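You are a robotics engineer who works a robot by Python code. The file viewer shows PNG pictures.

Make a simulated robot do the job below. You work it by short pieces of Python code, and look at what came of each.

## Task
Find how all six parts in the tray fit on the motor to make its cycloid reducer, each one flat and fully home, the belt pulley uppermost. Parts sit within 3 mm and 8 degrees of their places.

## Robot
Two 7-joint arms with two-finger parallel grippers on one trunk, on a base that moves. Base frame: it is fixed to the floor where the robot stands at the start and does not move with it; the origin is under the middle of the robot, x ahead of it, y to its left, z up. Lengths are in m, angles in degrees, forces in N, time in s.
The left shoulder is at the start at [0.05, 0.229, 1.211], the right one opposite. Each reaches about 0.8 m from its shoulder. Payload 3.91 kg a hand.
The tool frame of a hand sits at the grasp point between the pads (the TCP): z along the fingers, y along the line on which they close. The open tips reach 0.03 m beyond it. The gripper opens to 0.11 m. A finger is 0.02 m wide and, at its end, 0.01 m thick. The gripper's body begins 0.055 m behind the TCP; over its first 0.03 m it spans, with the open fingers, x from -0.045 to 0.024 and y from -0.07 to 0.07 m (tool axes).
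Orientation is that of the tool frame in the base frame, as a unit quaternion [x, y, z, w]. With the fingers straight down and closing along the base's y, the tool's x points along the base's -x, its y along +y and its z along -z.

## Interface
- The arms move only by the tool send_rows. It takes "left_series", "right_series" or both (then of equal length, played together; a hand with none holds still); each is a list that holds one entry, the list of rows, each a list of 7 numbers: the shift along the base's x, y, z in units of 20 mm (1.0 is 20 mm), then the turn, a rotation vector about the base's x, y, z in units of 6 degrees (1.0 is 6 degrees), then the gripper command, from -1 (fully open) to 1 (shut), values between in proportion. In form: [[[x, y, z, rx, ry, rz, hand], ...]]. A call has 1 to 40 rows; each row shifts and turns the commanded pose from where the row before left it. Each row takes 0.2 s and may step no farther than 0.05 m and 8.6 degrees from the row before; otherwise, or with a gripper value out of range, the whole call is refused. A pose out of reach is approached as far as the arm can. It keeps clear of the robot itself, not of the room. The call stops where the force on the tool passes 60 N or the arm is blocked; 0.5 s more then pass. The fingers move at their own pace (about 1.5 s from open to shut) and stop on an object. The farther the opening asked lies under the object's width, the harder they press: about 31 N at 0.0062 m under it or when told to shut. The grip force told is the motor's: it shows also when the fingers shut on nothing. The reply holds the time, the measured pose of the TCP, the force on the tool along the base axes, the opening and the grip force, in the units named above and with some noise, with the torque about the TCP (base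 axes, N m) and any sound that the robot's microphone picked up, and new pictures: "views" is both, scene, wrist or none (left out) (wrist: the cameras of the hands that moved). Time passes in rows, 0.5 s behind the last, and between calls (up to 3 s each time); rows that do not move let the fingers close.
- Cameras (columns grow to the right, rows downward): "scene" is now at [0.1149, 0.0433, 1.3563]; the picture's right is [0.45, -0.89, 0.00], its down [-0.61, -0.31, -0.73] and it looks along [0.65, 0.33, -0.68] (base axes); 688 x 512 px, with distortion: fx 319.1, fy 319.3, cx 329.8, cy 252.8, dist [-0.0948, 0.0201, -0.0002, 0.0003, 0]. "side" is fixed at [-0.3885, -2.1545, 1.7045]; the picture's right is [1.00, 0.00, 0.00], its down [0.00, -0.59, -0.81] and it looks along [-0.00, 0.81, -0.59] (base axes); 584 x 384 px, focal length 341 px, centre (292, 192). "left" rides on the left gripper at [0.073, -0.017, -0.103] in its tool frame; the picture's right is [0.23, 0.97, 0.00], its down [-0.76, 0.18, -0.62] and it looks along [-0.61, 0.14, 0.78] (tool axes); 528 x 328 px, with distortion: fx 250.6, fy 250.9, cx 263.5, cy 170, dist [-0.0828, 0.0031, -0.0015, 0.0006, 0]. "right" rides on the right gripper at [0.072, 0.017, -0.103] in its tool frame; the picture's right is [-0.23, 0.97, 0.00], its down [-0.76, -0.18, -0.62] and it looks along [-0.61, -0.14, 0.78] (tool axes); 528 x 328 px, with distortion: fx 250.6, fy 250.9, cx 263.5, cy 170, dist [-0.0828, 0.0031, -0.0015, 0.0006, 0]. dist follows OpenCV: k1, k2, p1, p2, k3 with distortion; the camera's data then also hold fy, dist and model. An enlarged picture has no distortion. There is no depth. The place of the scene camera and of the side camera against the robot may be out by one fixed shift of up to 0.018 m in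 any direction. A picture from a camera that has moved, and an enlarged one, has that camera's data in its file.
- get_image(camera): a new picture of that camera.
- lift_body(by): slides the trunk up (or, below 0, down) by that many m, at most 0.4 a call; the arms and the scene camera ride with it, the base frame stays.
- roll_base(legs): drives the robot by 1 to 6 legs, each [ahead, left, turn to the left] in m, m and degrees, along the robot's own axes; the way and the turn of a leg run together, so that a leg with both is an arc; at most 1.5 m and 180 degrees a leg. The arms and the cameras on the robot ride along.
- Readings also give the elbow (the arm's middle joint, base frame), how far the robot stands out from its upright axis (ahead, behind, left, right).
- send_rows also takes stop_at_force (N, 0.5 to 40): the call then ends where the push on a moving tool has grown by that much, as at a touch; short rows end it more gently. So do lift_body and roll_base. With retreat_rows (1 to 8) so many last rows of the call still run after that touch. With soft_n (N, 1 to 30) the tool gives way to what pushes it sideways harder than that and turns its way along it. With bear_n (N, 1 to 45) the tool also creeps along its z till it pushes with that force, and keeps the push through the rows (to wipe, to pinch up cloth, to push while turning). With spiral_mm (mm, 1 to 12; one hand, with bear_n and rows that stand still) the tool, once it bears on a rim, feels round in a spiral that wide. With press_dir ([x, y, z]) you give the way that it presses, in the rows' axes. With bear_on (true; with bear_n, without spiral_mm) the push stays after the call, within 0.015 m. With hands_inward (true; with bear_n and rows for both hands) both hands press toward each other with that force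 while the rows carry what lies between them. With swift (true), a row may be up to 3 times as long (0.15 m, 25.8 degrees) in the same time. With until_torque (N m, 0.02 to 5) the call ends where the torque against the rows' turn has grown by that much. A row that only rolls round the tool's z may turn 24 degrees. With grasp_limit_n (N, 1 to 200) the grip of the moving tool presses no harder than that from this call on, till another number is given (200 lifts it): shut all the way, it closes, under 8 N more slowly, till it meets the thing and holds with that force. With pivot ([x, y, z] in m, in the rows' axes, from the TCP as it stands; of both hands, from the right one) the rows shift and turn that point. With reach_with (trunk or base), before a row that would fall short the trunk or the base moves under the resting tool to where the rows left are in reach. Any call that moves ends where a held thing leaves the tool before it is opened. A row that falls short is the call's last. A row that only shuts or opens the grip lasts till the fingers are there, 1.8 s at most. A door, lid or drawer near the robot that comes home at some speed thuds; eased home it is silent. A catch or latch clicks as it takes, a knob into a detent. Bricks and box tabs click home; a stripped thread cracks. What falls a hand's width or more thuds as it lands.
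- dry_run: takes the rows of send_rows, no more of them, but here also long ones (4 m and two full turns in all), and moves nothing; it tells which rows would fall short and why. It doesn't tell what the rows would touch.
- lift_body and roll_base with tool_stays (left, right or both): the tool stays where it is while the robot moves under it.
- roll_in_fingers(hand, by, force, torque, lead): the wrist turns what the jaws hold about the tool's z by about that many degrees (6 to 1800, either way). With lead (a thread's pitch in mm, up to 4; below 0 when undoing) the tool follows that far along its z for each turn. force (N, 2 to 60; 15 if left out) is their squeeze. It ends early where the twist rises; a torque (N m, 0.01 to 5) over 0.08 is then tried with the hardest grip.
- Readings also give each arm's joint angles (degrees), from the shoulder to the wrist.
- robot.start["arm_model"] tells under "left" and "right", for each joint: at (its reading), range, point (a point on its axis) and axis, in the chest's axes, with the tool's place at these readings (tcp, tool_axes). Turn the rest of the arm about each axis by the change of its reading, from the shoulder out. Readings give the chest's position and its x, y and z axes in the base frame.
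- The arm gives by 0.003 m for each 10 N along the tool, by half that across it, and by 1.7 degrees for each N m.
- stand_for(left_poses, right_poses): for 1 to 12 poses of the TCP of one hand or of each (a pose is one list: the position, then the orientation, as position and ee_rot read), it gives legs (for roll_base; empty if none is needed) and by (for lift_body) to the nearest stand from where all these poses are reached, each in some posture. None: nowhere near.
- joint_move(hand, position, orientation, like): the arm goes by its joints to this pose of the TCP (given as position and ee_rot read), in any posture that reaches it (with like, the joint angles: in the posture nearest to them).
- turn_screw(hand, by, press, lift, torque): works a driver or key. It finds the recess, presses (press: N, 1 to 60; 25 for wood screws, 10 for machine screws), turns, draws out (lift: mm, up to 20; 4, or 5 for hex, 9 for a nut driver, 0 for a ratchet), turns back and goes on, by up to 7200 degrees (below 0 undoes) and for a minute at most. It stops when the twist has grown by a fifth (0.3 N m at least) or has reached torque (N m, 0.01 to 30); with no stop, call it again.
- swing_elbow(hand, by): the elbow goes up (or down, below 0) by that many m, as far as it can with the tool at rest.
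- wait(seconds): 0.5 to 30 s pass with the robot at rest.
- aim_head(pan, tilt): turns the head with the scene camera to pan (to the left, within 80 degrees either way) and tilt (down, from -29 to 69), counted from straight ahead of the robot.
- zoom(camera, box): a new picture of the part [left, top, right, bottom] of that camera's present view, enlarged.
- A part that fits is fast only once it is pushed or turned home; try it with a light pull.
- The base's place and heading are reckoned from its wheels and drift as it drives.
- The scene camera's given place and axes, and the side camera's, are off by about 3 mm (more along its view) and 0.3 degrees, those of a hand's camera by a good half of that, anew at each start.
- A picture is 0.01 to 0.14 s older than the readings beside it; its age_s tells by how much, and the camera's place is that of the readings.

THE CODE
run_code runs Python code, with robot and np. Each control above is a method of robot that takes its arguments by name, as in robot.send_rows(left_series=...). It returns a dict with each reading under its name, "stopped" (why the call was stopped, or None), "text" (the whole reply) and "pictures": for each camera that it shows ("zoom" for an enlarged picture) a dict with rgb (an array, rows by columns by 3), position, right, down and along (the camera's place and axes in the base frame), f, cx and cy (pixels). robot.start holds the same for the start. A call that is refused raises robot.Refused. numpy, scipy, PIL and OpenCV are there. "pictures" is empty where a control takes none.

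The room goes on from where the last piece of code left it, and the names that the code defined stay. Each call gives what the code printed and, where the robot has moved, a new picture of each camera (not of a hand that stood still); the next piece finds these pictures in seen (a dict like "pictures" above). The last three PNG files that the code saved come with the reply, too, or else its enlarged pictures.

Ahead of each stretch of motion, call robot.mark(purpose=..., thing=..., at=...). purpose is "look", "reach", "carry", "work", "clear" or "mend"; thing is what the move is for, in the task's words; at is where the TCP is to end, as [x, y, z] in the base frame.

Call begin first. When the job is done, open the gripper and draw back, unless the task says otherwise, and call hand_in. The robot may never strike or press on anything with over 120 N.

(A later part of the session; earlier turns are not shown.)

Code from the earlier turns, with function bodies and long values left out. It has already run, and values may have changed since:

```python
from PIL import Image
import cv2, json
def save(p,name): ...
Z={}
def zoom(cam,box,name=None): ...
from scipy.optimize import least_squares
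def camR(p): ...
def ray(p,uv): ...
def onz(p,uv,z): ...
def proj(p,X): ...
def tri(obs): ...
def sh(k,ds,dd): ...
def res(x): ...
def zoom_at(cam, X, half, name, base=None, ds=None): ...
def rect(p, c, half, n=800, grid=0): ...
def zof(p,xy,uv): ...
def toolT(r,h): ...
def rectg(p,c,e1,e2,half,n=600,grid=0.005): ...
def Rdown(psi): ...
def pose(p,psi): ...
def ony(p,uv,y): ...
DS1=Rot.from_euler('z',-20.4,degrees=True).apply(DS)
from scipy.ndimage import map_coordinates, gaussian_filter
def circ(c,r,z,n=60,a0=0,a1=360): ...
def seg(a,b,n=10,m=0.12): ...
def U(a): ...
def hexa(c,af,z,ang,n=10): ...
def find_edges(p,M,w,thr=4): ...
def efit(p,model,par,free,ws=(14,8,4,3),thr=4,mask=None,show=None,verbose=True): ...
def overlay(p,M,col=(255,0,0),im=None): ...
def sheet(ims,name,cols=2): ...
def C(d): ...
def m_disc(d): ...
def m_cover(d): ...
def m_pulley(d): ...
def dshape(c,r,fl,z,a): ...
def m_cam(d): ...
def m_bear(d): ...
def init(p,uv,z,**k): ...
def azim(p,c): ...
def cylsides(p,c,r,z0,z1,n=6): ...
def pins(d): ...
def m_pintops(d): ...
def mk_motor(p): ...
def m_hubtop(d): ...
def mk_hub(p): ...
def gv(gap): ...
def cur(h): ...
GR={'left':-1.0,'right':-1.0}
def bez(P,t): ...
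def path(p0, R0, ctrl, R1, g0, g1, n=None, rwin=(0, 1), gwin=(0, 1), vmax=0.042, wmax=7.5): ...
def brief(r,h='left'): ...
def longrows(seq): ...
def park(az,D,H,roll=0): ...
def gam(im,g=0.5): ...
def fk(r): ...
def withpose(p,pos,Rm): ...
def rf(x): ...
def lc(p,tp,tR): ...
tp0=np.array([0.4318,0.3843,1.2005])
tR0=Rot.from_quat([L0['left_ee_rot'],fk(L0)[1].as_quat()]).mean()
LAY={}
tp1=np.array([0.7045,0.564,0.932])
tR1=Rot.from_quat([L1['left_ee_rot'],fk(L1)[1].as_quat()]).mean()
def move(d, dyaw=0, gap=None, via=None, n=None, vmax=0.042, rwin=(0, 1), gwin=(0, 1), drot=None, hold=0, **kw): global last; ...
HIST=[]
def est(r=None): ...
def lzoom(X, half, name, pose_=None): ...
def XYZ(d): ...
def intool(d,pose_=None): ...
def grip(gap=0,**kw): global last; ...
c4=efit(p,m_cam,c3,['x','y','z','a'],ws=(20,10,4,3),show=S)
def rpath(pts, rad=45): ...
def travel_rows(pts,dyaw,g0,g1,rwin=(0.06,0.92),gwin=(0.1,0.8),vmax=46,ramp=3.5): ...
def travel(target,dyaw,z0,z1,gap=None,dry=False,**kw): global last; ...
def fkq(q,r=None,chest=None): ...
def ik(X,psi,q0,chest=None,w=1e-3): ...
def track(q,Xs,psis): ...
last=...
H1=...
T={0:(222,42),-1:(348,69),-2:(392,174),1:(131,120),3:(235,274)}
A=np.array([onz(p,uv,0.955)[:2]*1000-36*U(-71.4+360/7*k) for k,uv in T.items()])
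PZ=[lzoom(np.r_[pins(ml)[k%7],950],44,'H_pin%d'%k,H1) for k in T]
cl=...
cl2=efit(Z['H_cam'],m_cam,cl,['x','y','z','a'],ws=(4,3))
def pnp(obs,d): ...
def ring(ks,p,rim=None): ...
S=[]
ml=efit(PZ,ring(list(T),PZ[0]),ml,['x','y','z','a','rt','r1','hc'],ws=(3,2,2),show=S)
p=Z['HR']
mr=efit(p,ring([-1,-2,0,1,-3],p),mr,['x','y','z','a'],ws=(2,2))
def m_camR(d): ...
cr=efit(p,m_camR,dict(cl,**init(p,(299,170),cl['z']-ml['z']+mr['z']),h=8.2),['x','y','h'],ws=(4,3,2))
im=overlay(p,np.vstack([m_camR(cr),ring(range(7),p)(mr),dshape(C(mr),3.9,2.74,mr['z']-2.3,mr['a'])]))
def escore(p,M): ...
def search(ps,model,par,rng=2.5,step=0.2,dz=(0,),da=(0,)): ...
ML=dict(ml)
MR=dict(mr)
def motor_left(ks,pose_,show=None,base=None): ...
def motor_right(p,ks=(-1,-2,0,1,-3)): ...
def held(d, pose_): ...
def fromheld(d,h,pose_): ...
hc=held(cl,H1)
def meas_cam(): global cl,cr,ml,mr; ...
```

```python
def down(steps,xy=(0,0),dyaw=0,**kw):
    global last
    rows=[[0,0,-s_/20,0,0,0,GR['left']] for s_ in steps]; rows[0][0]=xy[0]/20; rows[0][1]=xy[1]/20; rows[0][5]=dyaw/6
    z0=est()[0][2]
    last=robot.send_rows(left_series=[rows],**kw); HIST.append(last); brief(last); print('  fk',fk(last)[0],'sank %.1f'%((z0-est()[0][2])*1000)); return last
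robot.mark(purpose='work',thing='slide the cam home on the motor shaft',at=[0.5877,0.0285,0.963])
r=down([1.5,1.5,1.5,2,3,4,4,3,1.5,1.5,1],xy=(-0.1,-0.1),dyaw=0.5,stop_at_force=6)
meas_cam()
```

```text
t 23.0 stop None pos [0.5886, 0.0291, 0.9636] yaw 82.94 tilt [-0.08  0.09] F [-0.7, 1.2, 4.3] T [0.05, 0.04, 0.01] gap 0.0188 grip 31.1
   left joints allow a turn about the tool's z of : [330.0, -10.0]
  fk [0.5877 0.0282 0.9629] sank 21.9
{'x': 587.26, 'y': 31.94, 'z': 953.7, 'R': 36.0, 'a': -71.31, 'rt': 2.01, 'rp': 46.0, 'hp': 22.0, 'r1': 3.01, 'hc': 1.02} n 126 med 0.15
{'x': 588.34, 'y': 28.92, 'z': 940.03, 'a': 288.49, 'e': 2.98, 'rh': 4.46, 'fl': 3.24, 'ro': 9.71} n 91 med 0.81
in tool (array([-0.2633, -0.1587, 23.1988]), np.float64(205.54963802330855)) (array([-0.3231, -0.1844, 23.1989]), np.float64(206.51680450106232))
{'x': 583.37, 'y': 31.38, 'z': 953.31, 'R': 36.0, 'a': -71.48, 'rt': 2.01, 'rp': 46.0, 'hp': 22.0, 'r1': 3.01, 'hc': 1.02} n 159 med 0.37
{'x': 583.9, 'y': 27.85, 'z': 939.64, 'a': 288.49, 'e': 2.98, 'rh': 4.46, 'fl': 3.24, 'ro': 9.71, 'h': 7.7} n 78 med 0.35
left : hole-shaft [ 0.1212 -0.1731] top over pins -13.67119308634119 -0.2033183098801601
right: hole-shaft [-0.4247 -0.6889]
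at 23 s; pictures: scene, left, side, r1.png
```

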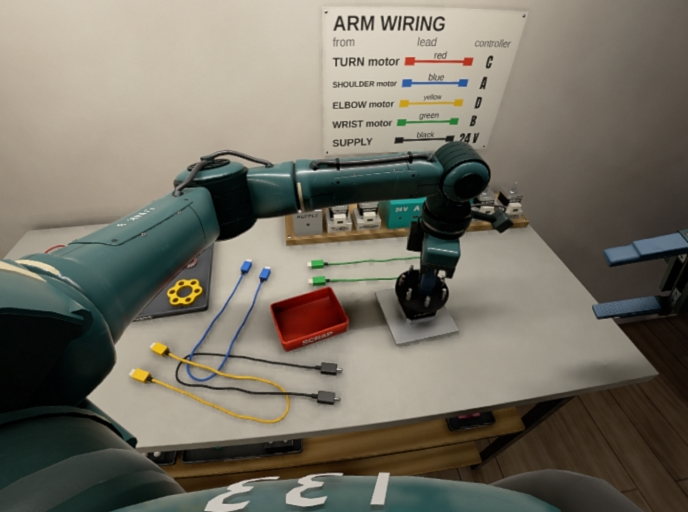

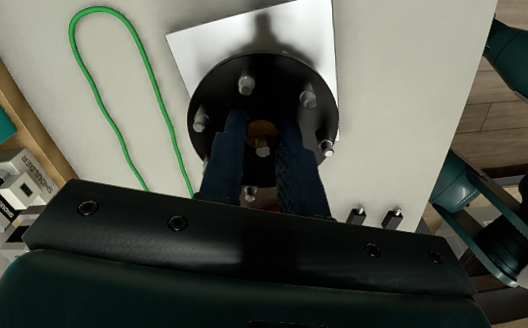

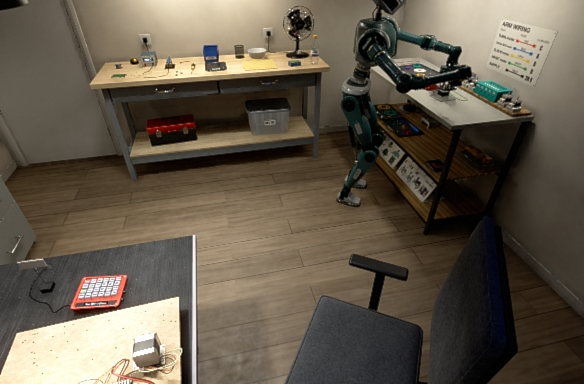

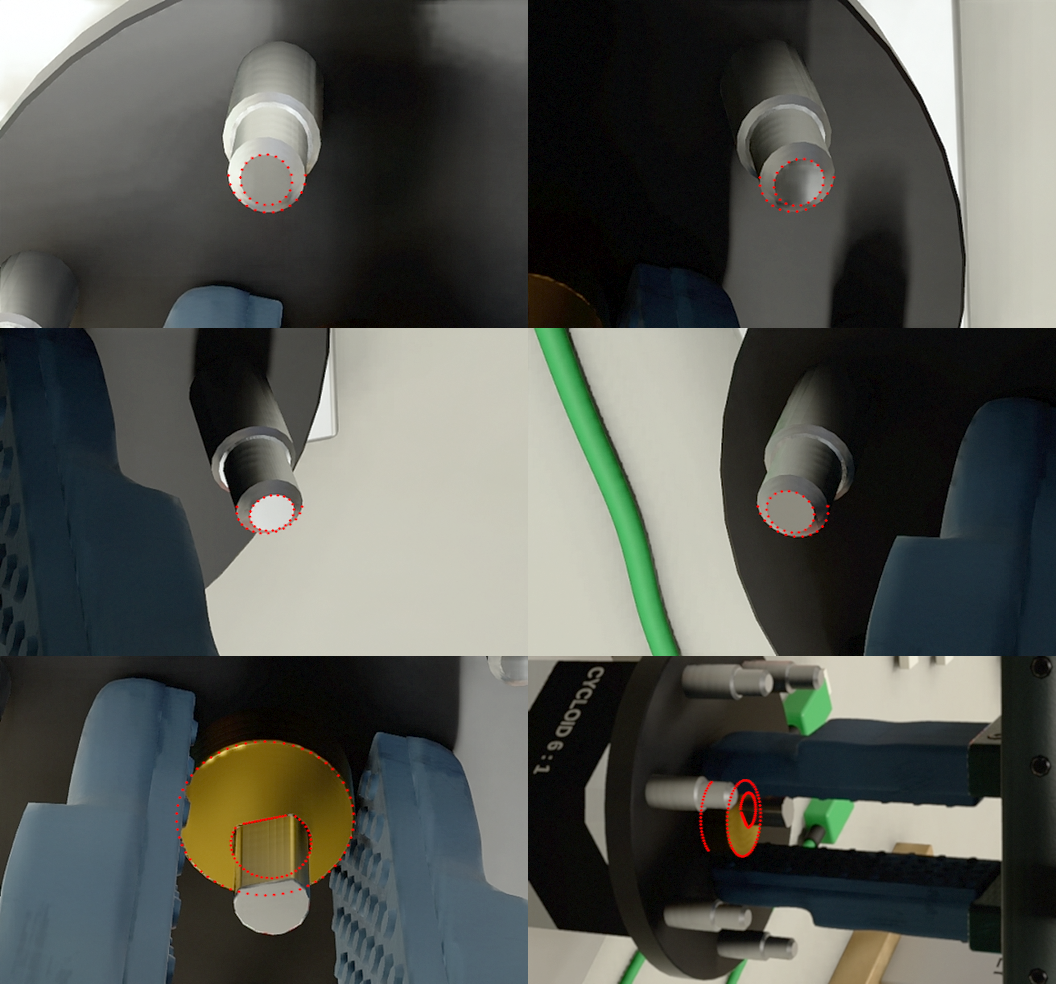

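```python
p=Z['G_tray']
cen=np.array([0.612,0.595,0.8755]); half=0.19; n=1000
im=gam(rect(p,cen,half,n),0.6)
def px(X): return (int(round((n-1)/2-(X[1]/1000-cen[1])*n/2/half)),int(round((n-1)/2-(X[0]/1000-cen[0])*n/2/half)))
def foot(c,psi,gap,col):
    for sg in(-1,1):
        Q=[np.array(c)+a*U(psi)+sg*b*U(psi+90) for a,b in[(-10,gap/2),(10,gap/2),(10,gap/2+10),(-10,gap/2+10)]]
        cv2.polylines(im,[np.array([px(q) for q in Q])],True,col,1)
gd=efit(p,m_disc,search(p,m_disc,LAY['disc'],3,0.5),['x','y','a'],ws=(2,2))
gc=efit(p,m_cover,search(p,m_cover,LAY['cover'],3,0.5),['x','y','a'],ws=(2,2))
for c,rr_ in [((663,507.5),16),(C(gd),34.6),(C(gc),44),((536,666),20.4),((613,698),30.4)]: cv2.circle(im,px(c),int(rr_/1000*n/2/half),(0,255,0),1)
foot((663,507.5),-60,42,(255,0,0)); foot(C(gd)+4.5*U(-50),-50,78,(255,0,0));foot(C(gd)+4.5*U(10),10,78,(0,0,255));foot(C(gd)+4.5*U(-110),-110,78,(255,0,255))
foot(C(gc),-30,98,(255,0,0)); foot((536,666),0,50,(255,0,0))
Image.fromarray(im).save('r1.png'); sheet([Z['G_hub']['rgb'],Z['G_pulley']['rgb']],'r2.png')
```

```text
{'x': 580.3, 'y': 479.42, 'z': 871.52, 'a': 40.38, 'R': 25.0, 'rb': 16.27, 'rh': 5.91} n 204 med 0.22
{'x': 607.11, 'y': 594.48, 'z': 871.62, 'a': 13.22, 'R': 36.0, 'rb': 13.51, 'rh': 3.33, 'ro': 43.88} n 279 med 0.21
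at 23 s; pictures: r1.png, r2.png
```

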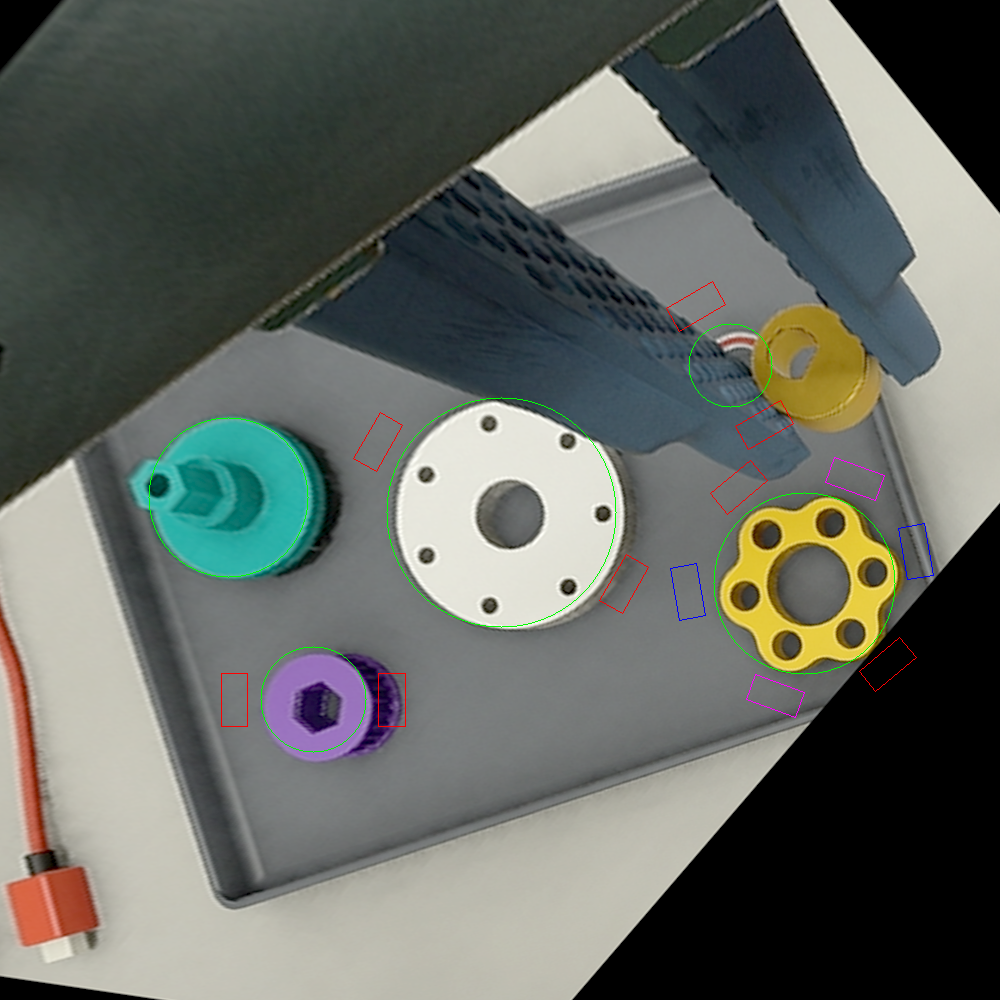

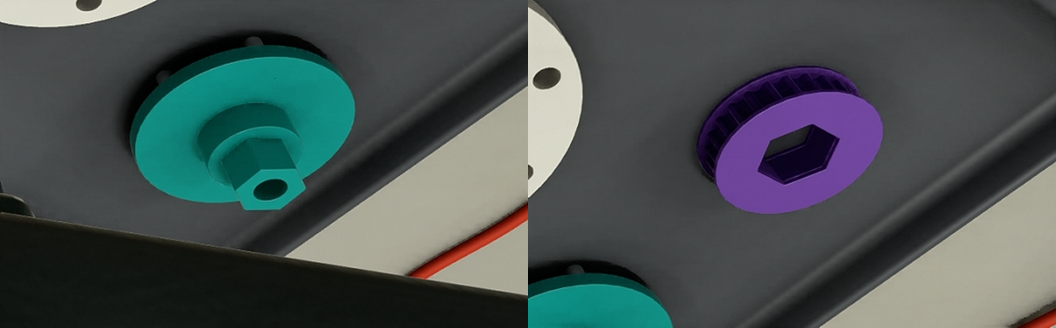

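```python
ims=[]
cen=np.array([0.575,0.475,0.8755]); half=0.075; n=700
for k in ['BL_disc','B_disc','A_disc','l_t']:
    p=lc(Z[k],tp0,tR0) if k=='BL_disc' else Z[k]
    d0=dict(LAY['disc'])
    if k in('A_disc','l_t'): d0.update(x=577.5,y=483)
    d=efit(p,m_disc,search(p,m_disc,d0,3,0.5),['x','y','a'],ws=(3,2))
    q=dict(p); q['position']=p['position']+np.r_[C(gd)-C(d),0]/1000; Z[k+'_al']=q
    im=gam(rect(q,cen,half,n),0.5)
    foot(C(gd)+4.5*U(-50),-50,75,(255,0,0)); foot(C(gd)+4.5*U(10),10,75,(0,0,255))
    for D in (45,50):
        for an in (197.7,287.7):
            for t in np.arange(-60,60,3): cv2.circle(im,px(C(gd)+D*U(an)+t*U(an+90)),1,(0,255,0),-1)
    ims.append(im)
sheet(ims,'r1.png')
```

```text
{'x': 582.01, 'y': 479.76, 'z': 871.52, 'a': 40.09, 'R': 25.0, 'rb': 16.27, 'rh': 5.91} n 204 med 0.09
{'x': 580.14, 'y': 480.83, 'z': 871.52, 'a': 40.17, 'R': 25.0, 'rb': 16.27, 'rh': 5.91} n 204 med 0.15
{'x': 576.39, 'y': 482.99, 'z': 871.52, 'a': 40.58, 'R': 25.0, 'rb': 16.27, 'rh': 5.91} n 204 med 0.2
{'x': 577.44, 'y': 482.77, 'z': 871.52, 'a': 40.54, 'R': 25.0, 'rb': 16.27, 'rh': 5.91} n 204 med 0.23
at 23 s; pictures: r1.png
```

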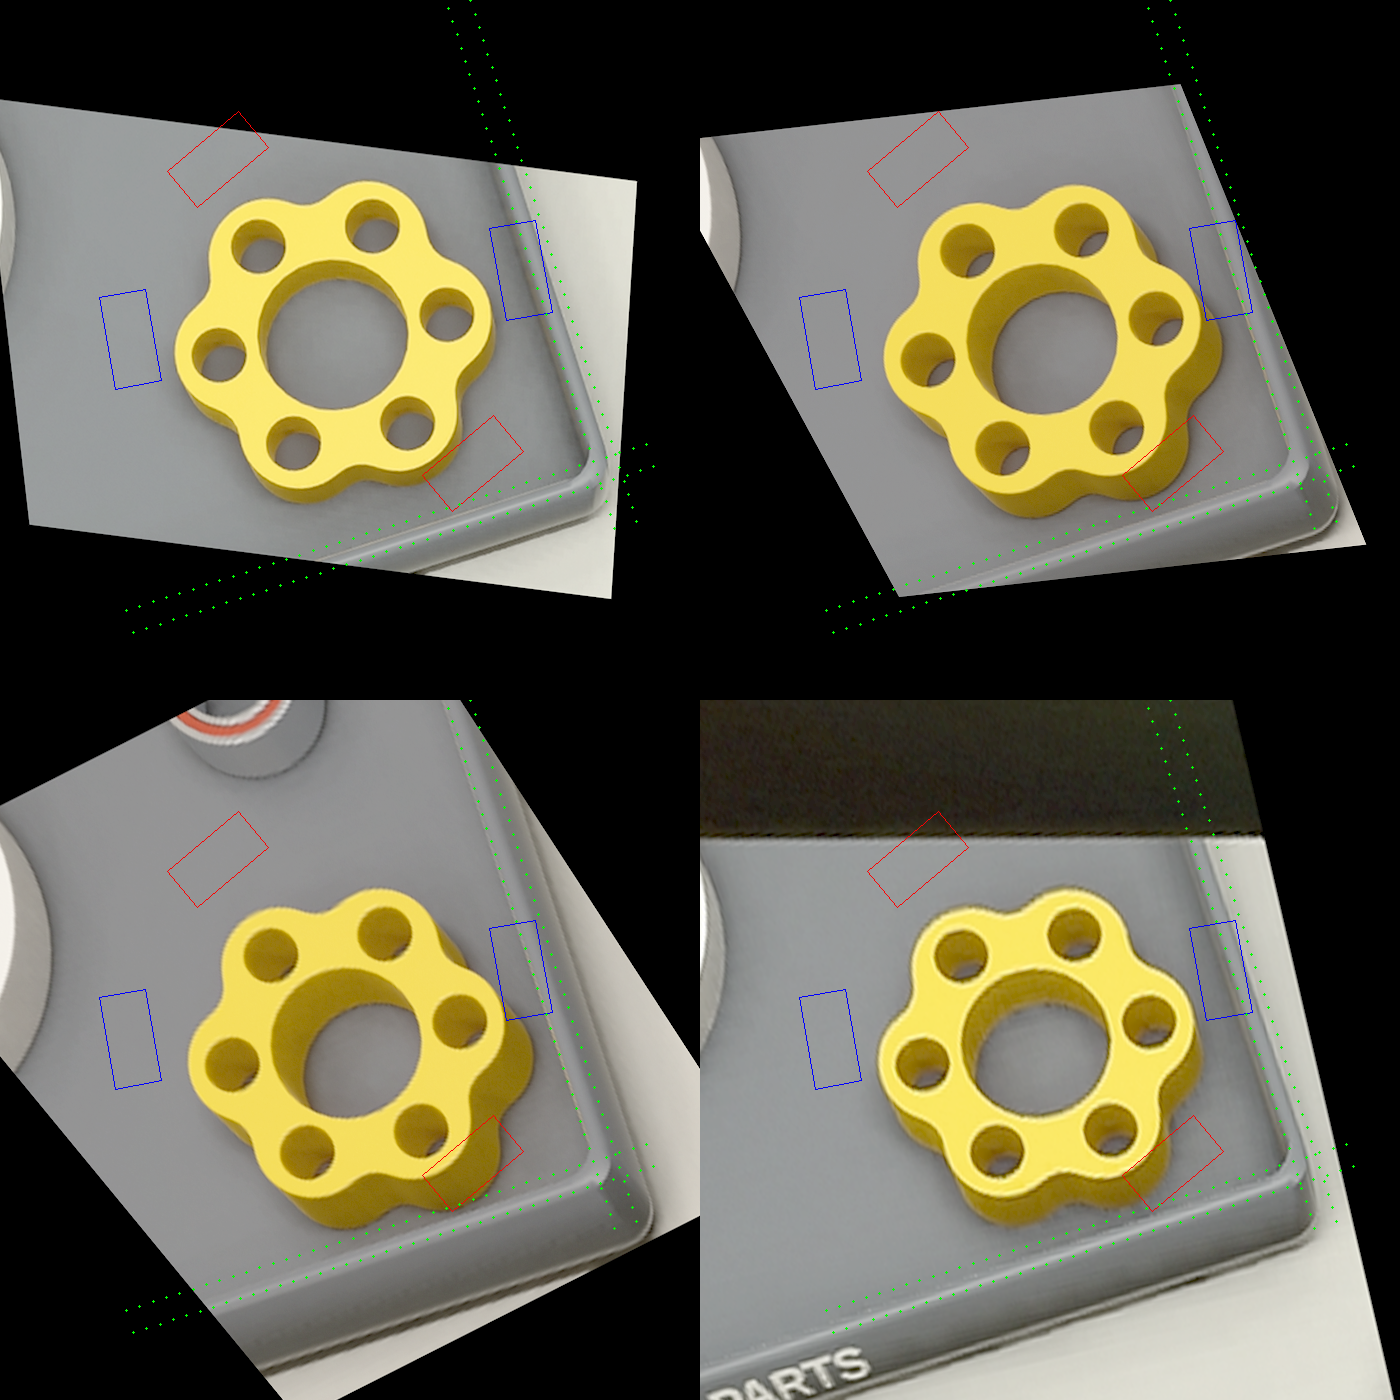

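```python
def cyc(t,R=36,e=3,rr=4.0,N=7):
    # outline with a valley at angle 0
    x=R*np.cos(t)-e*np.cos(N*t); y=R*np.sin(t)-e*np.sin(N*t); dx=-R*np.sin(t)+e*N*np.sin(N*t); dy=R*np.cos(t)-e*N*np.cos(N*t); L=np.hypot(dx,dy)
    return np.stack([x-rr*dy/L,y+rr*dx/L],1),np.stack([dx/L,dy/L],1)
def R2(a): c,s_=U(a); return np.array([[c,-s_],[s_,c]])
tt=np.linspace(0,2*np.pi,144,endpoint=False)
def m_out(d):
    P,Tn=cyc(tt,rr=d['rr'],e=d['e']); Rm=R2(d['a']-30)
    return np.c_[P@Rm.T+C(d),np.full(len(P),d['z']),Tn@Rm.T,np.zeros(len(P))]
S=[]
do=efit(lc(Z['C_disc'],tp1,tR1),m_out,dict(x=580.92,y=481.62,z=871.16,a=40.4,rr=4.4,e=3),['rr','e'],ws=(6,3,2),show=S)
do=efit(Z['B_disc_al'],m_out,dict(gd,a=40.17,rr=4.4,e=3),['rr','e'],ws=(6,3,2),show=S); sheet(S,'r1.png')
PIN=np.array([36*U(-71.4+360/7*k) for k in range(7)])
def fclear(c,psi,g0,g1,r=4):
    Q=(PIN-c)@R2(psi); dx=np.maximum(np.abs(Q[:,0])-10,0); ay=np.abs(Q[:,1]); dy=np.maximum(np.maximum(g0/2-ay,ay-g1/2-10),0); return (np.hypot(dx,dy)-r).min()
E=3*U(-71.4)
print([(psi,round(fclear(E,psi,32,37),1)) for psi in range(-90,91,10)])
Pd,_=cyc(np.linspace(0,2*np.pi,3000),rr=do['rr'])
for dl in (-10,-5,0,5,10,15):
    psi=-71.4+dl; Q=Pd@R2(-71.4).T@R2(psi); i=np.argmax(Q[:,1]); w=Q[i,1]
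    for s_ in (3,4,5,6,7):
        pk=-49.7+dl; cor=[(s_+a)*U(pk)-(w+1+10)*U(pk+90) for a in(-10,10)]
        print(dl,s_,'w %.1f contact %.1f'%(w,Q[i,0]),'pad margin %.1f'%(10-s_-abs(Q[i,0])),'pins %.1f'%fclear(E+s_*U(psi),psi,2*w-1,2*w+6),'front %.1f right %.1f'%(45.5-max(c@U(197.7) for c in cor),42-max(c@U(287.7) for c in cor)))
```

```text
{'x': 580.92, 'y': 481.62, 'z': 871.16, 'a': 40.4, 'rr': 4.53, 'e': 2.98} n 140 med 0.1
{'x': 580.3, 'y': 479.42, 'z': 871.52, 'a': 40.17, 'R': 25.0, 'rb': 16.27, 'rh': 5.91, 'rr': 4.45, 'e': 2.99} n 144 med 0.17
[(-90, np.float64(0.4)), (-80, np.float64(1.5)), (-70, np.float64(2.6)), (-60, np.float64(0.6)), (-50, np.float64(0.8)), (-40, np.float64(1.7)), (-30, np.float64(1.5)), (-20, np.float64(0.3)), (-10, np.float64(1.8)), (0, np.float64(-1.2)), (10, np.float64(0.1)), (20, np.float64(0.5)), (30, np.float64(-0.2)), (40, np.float64(-1.0)), (50, np.float64(0.8)), (60, np.float64(0.7)), (70, np.float64(1.6)), (80, np.float64(1.5)), (90, np.float64(0.4))]
-10 3 w 34.2 contact -3.7 pad margin 3.3 pins -4.0 front -0.2 right 19.4
-10 4 w 34.2 contact -3.7 pad margin 2.3 pins -4.0 front 0.1 right 18.5
-10 5 w 34.2 contact -3.7 pad margin 1.3 pins -4.0 front 0.3 right 17.5
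-10 6 w 34.2 contact -3.7 pad margin 0.3 pins -3.3 front 0.5 right 16.5
-10 7 w 34.2 contact -3.7 pad margin -0.7 pins -2.3 front 0.7 right 15.5
-5 3 w 34.5 contact -1.9 pad margin 5.1 pins -3.1 front 0.0 right 15.9
-5 4 w 34.5 contact -1.9 pad margin 4.1 pins -2.1 front 0.3 right 14.9
-5 5 w 34.5 contact -1.9 pad margin 3.1 pins -1.1 front 0.6 right 14.0
-5 6 w 34.5 contact -1.9 pad margin 2.1 pins -0.1 front 1.0 right 13.0
-5 7 w 34.5 contact -1.9 pad margin 1.1 pins 0.2 front 1.3 right 12.0
0 3 w 34.5 contact -0.0 pad margin 7.0 pins 0.0 front 0.8 right 12.5
0 4 w 34.5 contact -0.0 pad margin 6.0 pins 1.0 front 1.1 right 11.6
0 5 w 34.5 contact -0.0 pad margin 5.0 pins 2.0 front 1.5 right 10.6
0 6 w 34.5 contact -0.0 pad margin 4.0 pins 2.8 front 1.9 right 9.7
0 7 w 34.5 contact -0.0 pad margin 3.0 pins 2.4 front 2.3 right 8.8
5 3 w 34.5 contact 1.8 pad margin 5.2 pins -3.1 front 2.0 right 9.4
5 4 w 34.5 contact 1.8 pad margin 4.2 pins -2.1 front 2.4 right 8.5
5 5 w 34.5 contact 1.8 pad margin 3.2 pins -1.1 front 2.9 right 7.6
5 6 w 34.5 contact 1.8 pad margin 2.2 pins -0.1 front 3.4 right 6.8
5 7 w 34.5 contact 1.8 pad margin 1.2 pins 0.2 front 3.8 right 5.9
10 3 w 34.2 contact 3.7 pad margin 3.3 pins -4.0 front 3.6 right 6.7
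10 4 w 34.2 contact 3.7 pad margin 2.3 pins -4.0 front 4.2 right 5.8
10 5 w 34.2 contact 3.7 pad margin 1.3 pins -4.0 front 4.7 right 5.0
10 6 w 34.2 contact 3.7 pad margin 0.3 pins -3.3 front 5.2 right 4.2
10 7 w 34.2 contact 3.7 pad margin -0.7 pins -2.3 front 5.8 right 3.3
15 3 w 33.8 contact 5.5 pad margin 1.5 pins -4.0 front 5.7 right 4.4
15 4 w 33.8 contact 5.5 pad margin 0.5 pins -4.0 front 6.3 right 3.6
15 5 w 33.8 contact 5.5 pad margin -0.5 pins -4.0 front 6.9 right 2.8
15 6 w 33.8 contact 5.5 pad margin -1.5 pins -4.0 front 7.5 right 2.0
15 7 w 33.8 contact 5.5 pad margin -2.5 pins -4.0 front 8.2 right 1.2
at 23 s; pictures: r1.png
```

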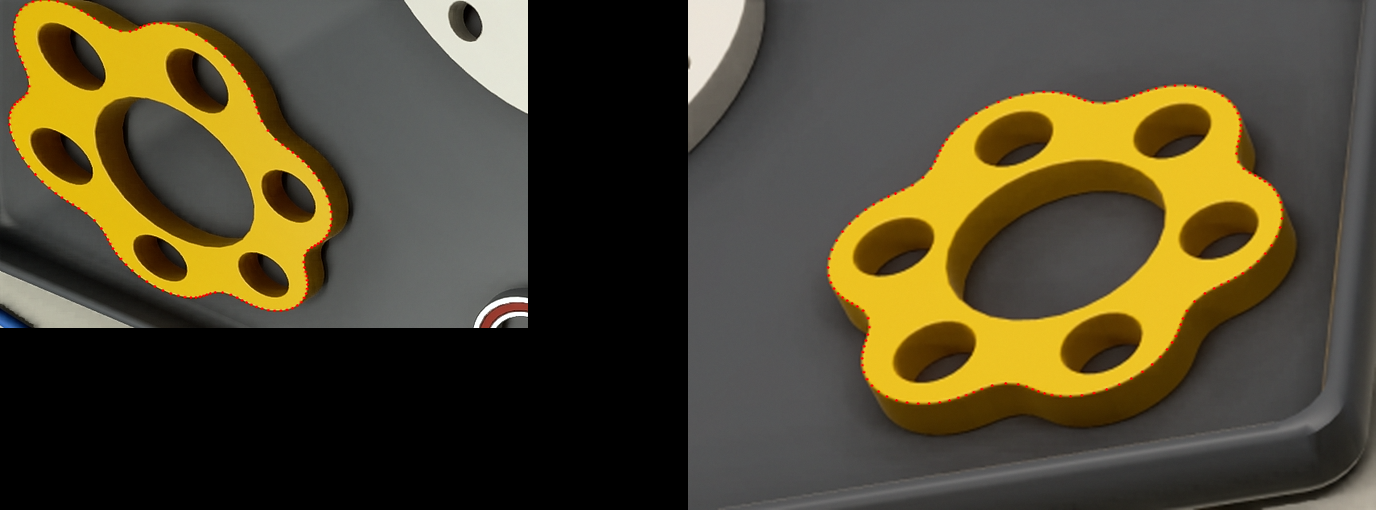

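```python
robot.mark(purpose='clear',thing='eccentric cam',at=[0.588,0.029,1.0])
grip(27)
robot.mark(purpose='reach',thing='bearing in the tray',at=[0.662,0.507,0.895])
r=travel([662,507,915],-78,1060,1010,gap=44,rwin=(0.08,0.9))
def meas_tray(name,model,g,half,free,rng=3,dz=(0,),da=(0,),S=None,H=None):
    H=H or est(); p=lzoom(XYZ(g),half,name,H)
    d=efit(p,model,search(p,model,g,rng,0.25,dz=dz,da=da),free,ws=(4,3,2),show=S); print('   in tool',held(d,H)); return d
if r:
    S=[]; H=est()
    def m_bear4(d): return np.vstack([circ(C(d),d[k],d['z'],60) for k in('r0','r1','r2','r3')])
    bb=meas_tray('I_bear',m_bear4,dict(x=662,y=507,z=870.6,r0=10.5,r1=11.55,r2=14.35,r3=15.6),55,['x','y','r0','r1','r2','r3'],S=S)
    zoom_at('scene',[0.586,0.031,0.942],36,'I_motorS',ds=DS1); zoom_at('right',[0.584,0.031,0.942],52,'I_motorR')
    sheet(S+[Z['I_motorR']['rgb'],Z['I_motorS']['rgb']],'r1.png')
```

```text
t 24.0 stop None pos [0.5886, 0.029, 0.9636] yaw 82.94 tilt [-0.16  0.01] F [0.6, -0.1, 0.7] T [0.01, 0.02, 0.01] gap 0.0268 grip 0.0
   left_mean force : [0.17, -0.1, 0.4]
   right_mean force : [0.1, -0.08, -0.12]
   left joints allow a turn about the tool's z of : [330.0, -10.0]
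every row is in reach 17
t 27.8 stop None pos [0.6634, 0.5075, 0.9103] yaw 4.70 tilt [-0.24  0.22] F [0.5, 0.0, -0.1] T [-0.01, 0.0, 0.0] gap 0.0439 grip 0.0
   left joints allow a turn about the tool's z of : [200.0, -140.0]
  fk [0.6625 0.5082 0.9111] cmd [0.6624 0.5075 0.9365] [59.2, 79.6, -73.5, 81.7, 86.5, -75.9, 27.0] [0.0918, 0.1427, 1.2106]
{'x': 661.91, 'y': 507.77, 'z': 870.6, 'r0': 10.21, 'r1': 11.5, 'r2': 14.13, 'r3': 15.64} n 240 med 0.19
   in tool (array([ 0.8648, -0.1459, 40.1131]), np.float64(-4.7184778203912385))
at 28 s; pictures: scene, left, side, r1.png
```

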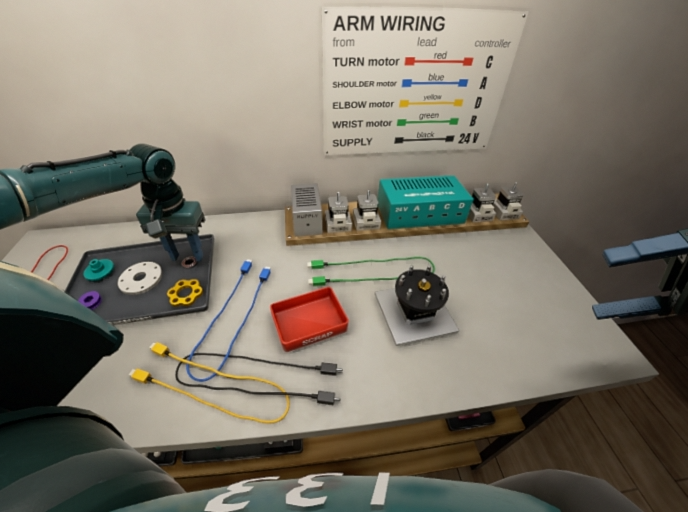

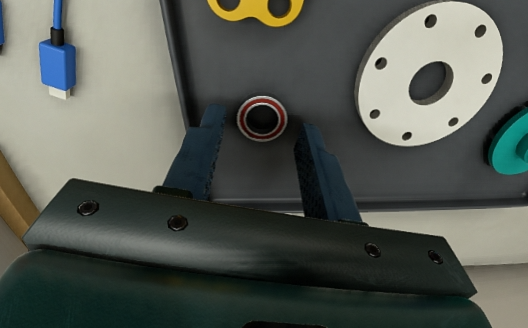

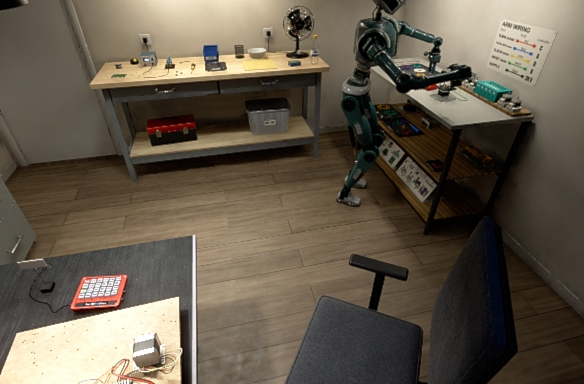

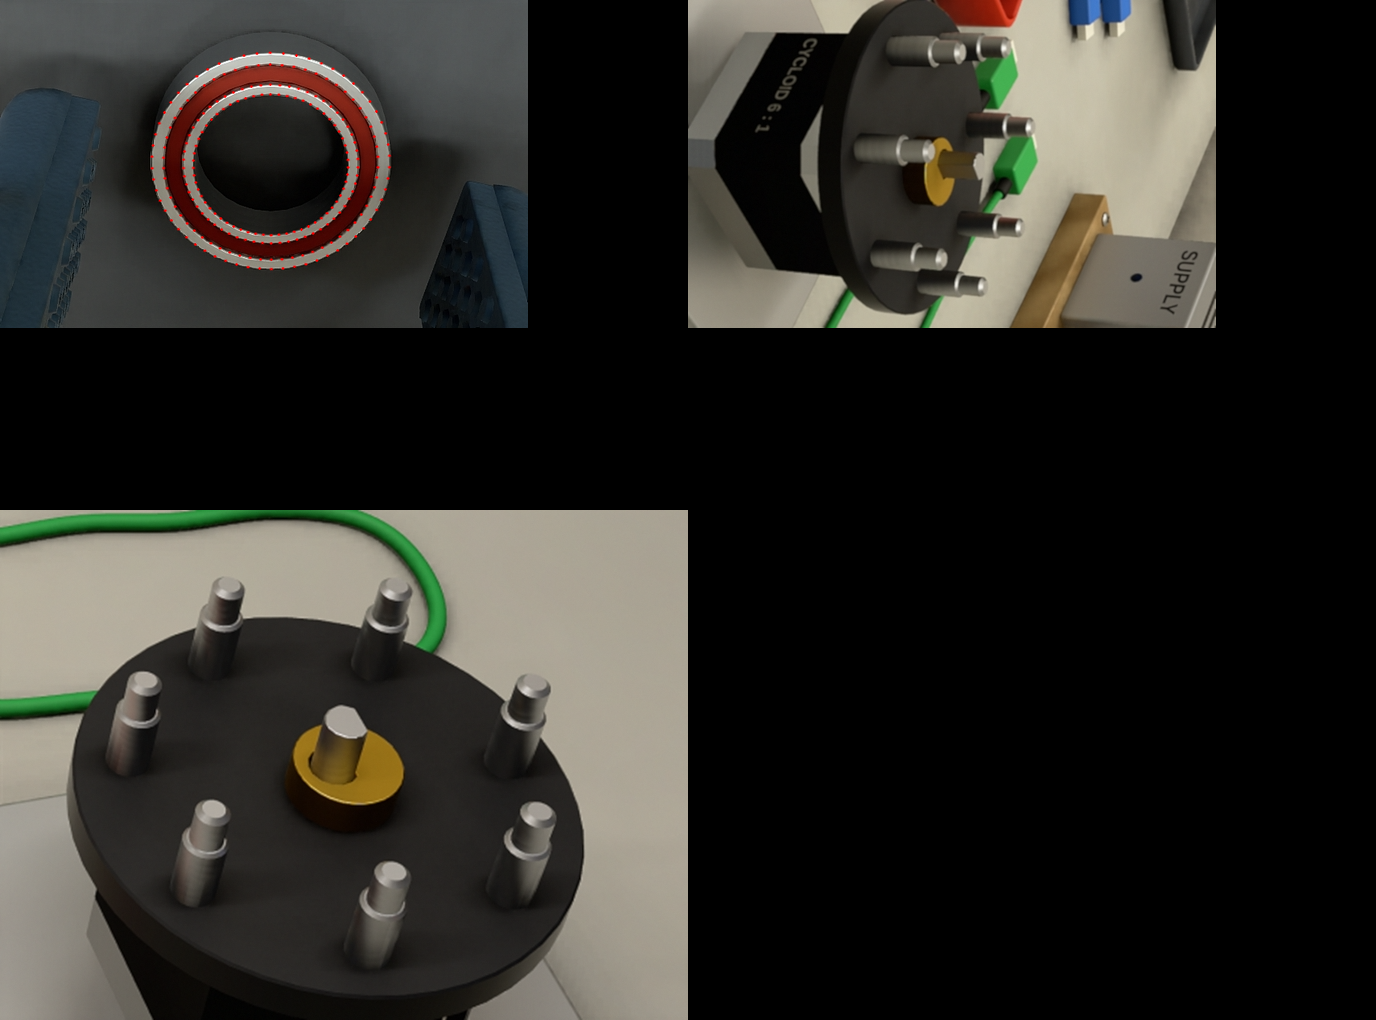

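```python
S=[]
cv_=meas_tray('I_cover',m_cover,dict(LAY['cover']),130,['x','y','z','a'],S=S)
p=Z['I_cover']; az=azim(p,C(cv_))
hh=efit(p,lambda d:np.vstack([circ(C(d),d['ro']+0.1,d['z']-d['h'],30,az-40,az+40),circ(C(d),d['rb'],d['z']-d['h'],30,az+140,az+220)]),dict(cv_,h=7.7),['h'],ws=(4,3,2),show=S)
bb=efit(Z['I_bear'],m_bear4,dict(bb,z=cv_['z']-hh['h']+7),['x','y','r0','r1','r2','r3'],ws=(4,3,2))
p=Z['I_bear']; az=azim(p,C(bb))
hb_=efit(p,lambda d:np.vstack([circ(C(d),16,d['z']-d['h'],30,az-40,az+40),circ(C(d),10.2,d['z']-d['h'],30,az+140,az+220)]),dict(bb,h=7),['h'],ws=(6,3,2),show=S)
sheet(S,'r1.png')
H=est(); floor=cv_['z']-hh['h']; d=np.r_[C(bb),floor+31.0]-H[0]*1000; print('floor',floor,d)
if abs(d[2]+16)<2 and np.linalg.norm(d[:2])<3:
    r=move(d,vmax=0.008,gap=38,stop_at_force=6)
    if r['stopped'] is None: grip(0)
    S=[]; H=est()
    cv_=meas_tray('J_cover',m_cover,cv_,130,['x','y','z','a'],S=S)
    bj=meas_tray('J_bear',m_bear4,bb,60,['x','y','z'],rng=1.5,S=S); print(bj['z']-cv_['z']); hbear=held(bj,H)
    sheet(S,'r2.png')
```

```text
{'x': 607.68, 'y': 596.1, 'z': 870.0, 'a': 13.21, 'R': 36.0, 'rb': 13.51, 'rh': 3.33, 'ro': 43.88} n 290 med 0.11
   in tool (array([47.6403, 92.3346, 41.3375]), np.float64(8.489332711643563))
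{'x': 607.68, 'y': 596.1, 'z': 870.0, 'a': 13.21, 'R': 36.0, 'rb': 13.51, 'rh': 3.33, 'ro': 43.88, 'h': 7.56} n 60 med 0.09
{'x': 662.48, 'y': 507.96, 'z': 869.44, 'r0': 10.29, 'r1': 11.59, 'r2': 14.25, 'r3': 15.77} n 240 med 0.19
{'x': 662.48, 'y': 507.96, 'z': 869.44, 'r0': 10.29, 'r1': 11.59, 'r2': 14.25, 'r3': 15.77, 'h': 6.56} n 59 med 0.48
floor 862.437214881624 [ -0.4714   0.1329 -17.272 ]
t 29.2 stop None pos [0.6622, 0.5079, 0.8951] yaw 4.59 tilt [-0.24  0.22] F [0.3, -0.3, 0.5] T [-0.02, -0.01, 0.01] gap 0.0377 grip 0.2
   left joints allow a turn about the tool's z of : [200.0, -140.0]
  fk [0.6614 0.5092 0.8942] cmd [0.6619 0.5077 0.9192] rows 4
t 29.8 stop None pos [0.6622, 0.508, 0.8952] yaw 4.59 tilt [-0.24  0.22] F [-0.4, 0.3, 0.4] T [0.01, -0.01, 0.0] gap 0.0301 grip 30.8
   left_mean force : [0.13, 0.33, 0.09]
   right_mean force : [-0.03, -0.14, -0.27]
   left joints allow a turn about the tool's z of : [200.0, -140.0]
{'x': 607.33, 'y': 596.41, 'z': 871.56, 'a': 13.12, 'R': 36.0, 'rb': 13.51, 'rh': 3.33, 'ro': 43.88} n 286 med 0.11
   in tool (array([47.2435, 91.9693, 23.7885]), np.float64(8.471687986672904))
{'x': 662.03, 'y': 508.5, 'z': 870.81, 'r0': 10.29, 'r1': 11.59, 'r2': 14.25, 'r3': 15.77} n 237 med 0.2
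   in tool (array([-0.1557, -0.0834, 23.9507]), np.float64(-4.648708374458573))
-0.7487217767529728
at 30 s; pictures: scene, left, side, r1.png, r2.png
```

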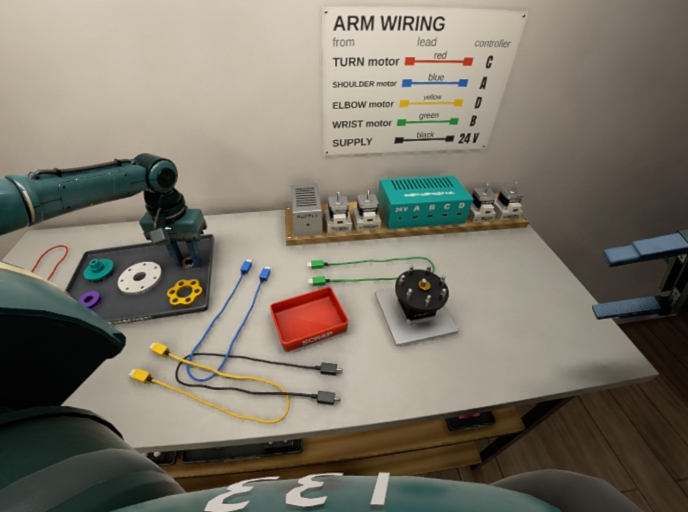

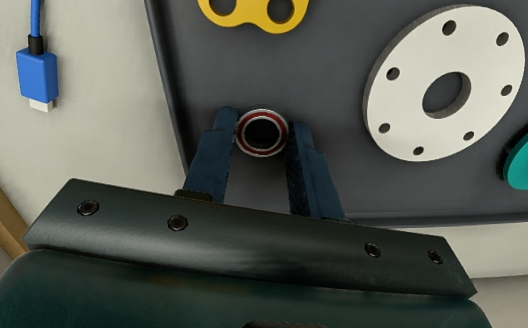

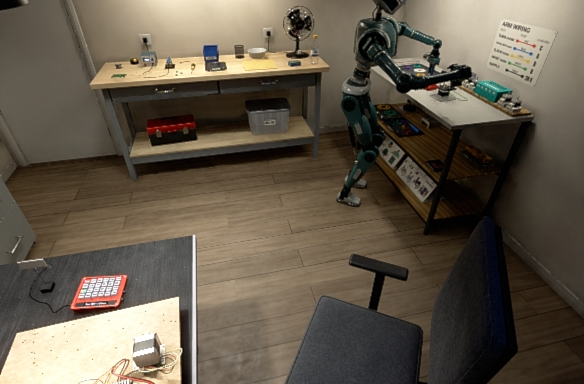

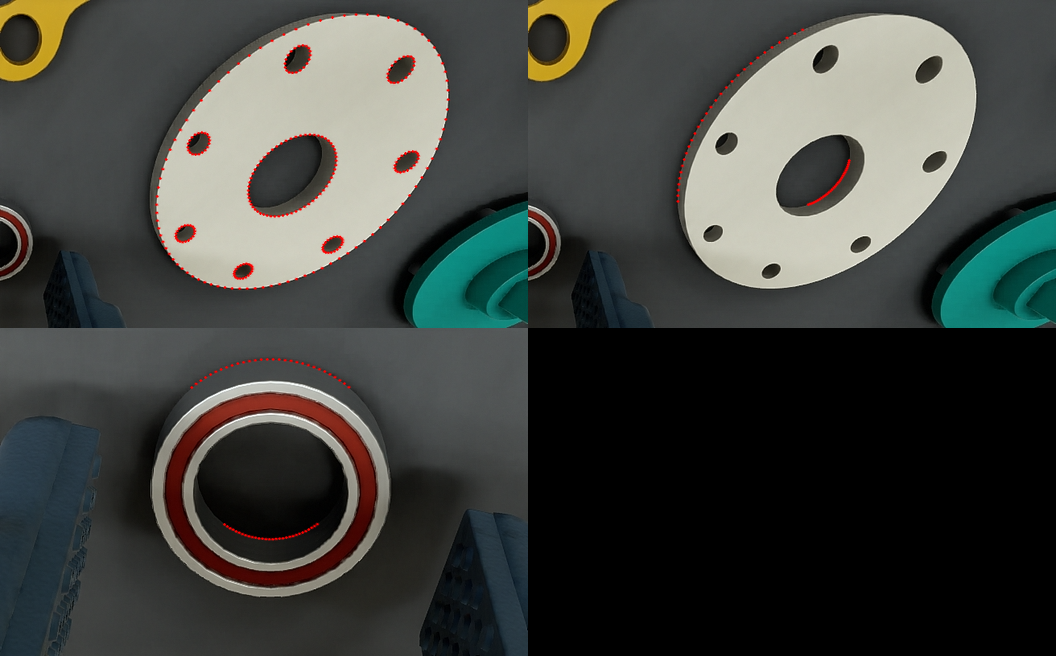

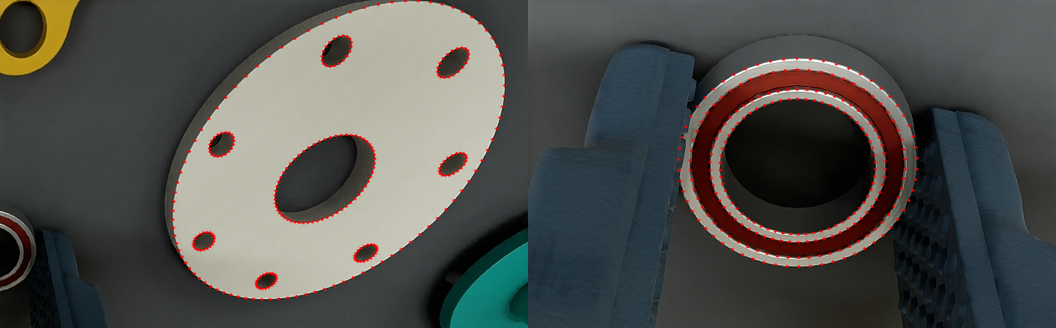

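```python
robot.mark(purpose='carry',thing='bearing onto the cam',at=[0.588,0.029,0.963])
ML.update(x=587.2,y=31.9,z=953.7,a=-71.35)
r=travel([588.0,29.0,990],-76,1010,1050)
def m_camtop(d): return circ(C(d),d['ro'],d['z'],60)
# the seated cam, from the scene picture taken while the hand was away
p=Z['I_motorS']; m=ring(range(7),p); MS=efit(p,m,search(p,m,dict(ML,z=956),4,0.25),['x','y','z','a'],ws=(2,2))
g=dict(x=MS['x']+1,y=MS['y']-2.8,z=MS['z']-13.7,ro=9.75); cs=efit(p,m_camtop,g,['x','y','ro'],ws=(5,3,2)); print('cam rel motor (scene)',C(cs)-C(MS))
def meas_bear():
    global ml,bl,H
    H=est(); S=[]
    ml=motor_left([3,4,2,5,0],H,S); g=fromheld(bj,hbear,H); p=lzoom(XYZ(g),60,'K_bear',H)
    bl=efit(p,m_bear4,g,['x','y','z'],ws=(4,3,2),show=S); print('in tool',held(bl,H),hbear)
    print('bearing-motor',XYZ(bl)-XYZ(ml),'want',3*U(ml['a']))
    sheet([gam(i,0.7) for i in S],'r1.png')
if r: meas_bear()
```

```text
every row is in reach 17
t 33.6 stop None pos [0.5892, 0.0279, 0.9908] yaw -71.20 tilt [-0.09  0.07] F [0.2, 0.1, -0.1] T [0.0, 0.04, -0.01] gap 0.03 grip 31.2
   left joints allow a turn about the tool's z of : [180.0, -170.0]
  fk [0.5885 0.0283 0.9886] cmd [0.588  0.0282 1.0144] [78.0, 20.3, -78.3, 82.9, 77.9, -95.9, 10.2] [0.0925, 0.1424, 1.2099]
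{'x': 584.73, 'y': 32.36, 'z': 956.45, 'R': 36.0, 'a': -71.26, 'rt': 2.01, 'rp': 46.0, 'hp': 22.0, 'r1': 3.01, 'hc': 1.02} n 224 med 0.28
{'x': 585.22, 'y': 29.81, 'z': 942.75, 'ro': 9.81} n 54 med 0.22
cam rel motor (scene) [ 0.4887 -2.556 ]
{'x': 588.03, 'y': 32.82, 'z': 953.12, 'R': 36.0, 'a': -71.32, 'rt': 2.01, 'rp': 46.0, 'hp': 22.0, 'r1': 3.01, 'hc': 1.02} n 154 med 0.16
{'x': 589.02, 'y': 27.59, 'z': 965.21, 'r0': 10.29, 'r1': 11.59, 'r2': 14.25, 'r3': 15.77} n 234 med 0.58
in tool (array([-0.5585,  0.0126, 24.498 ]), np.float64(71.15877049396347)) (array([-0.1557, -0.0834, 23.9507]), np.float64(-4.648708374458573))
bearing-motor [ 0.9881 -5.2328 12.0827] want [ 0.9609 -2.842 ]
at 34 s; pictures: scene, left, side, r1.png
```

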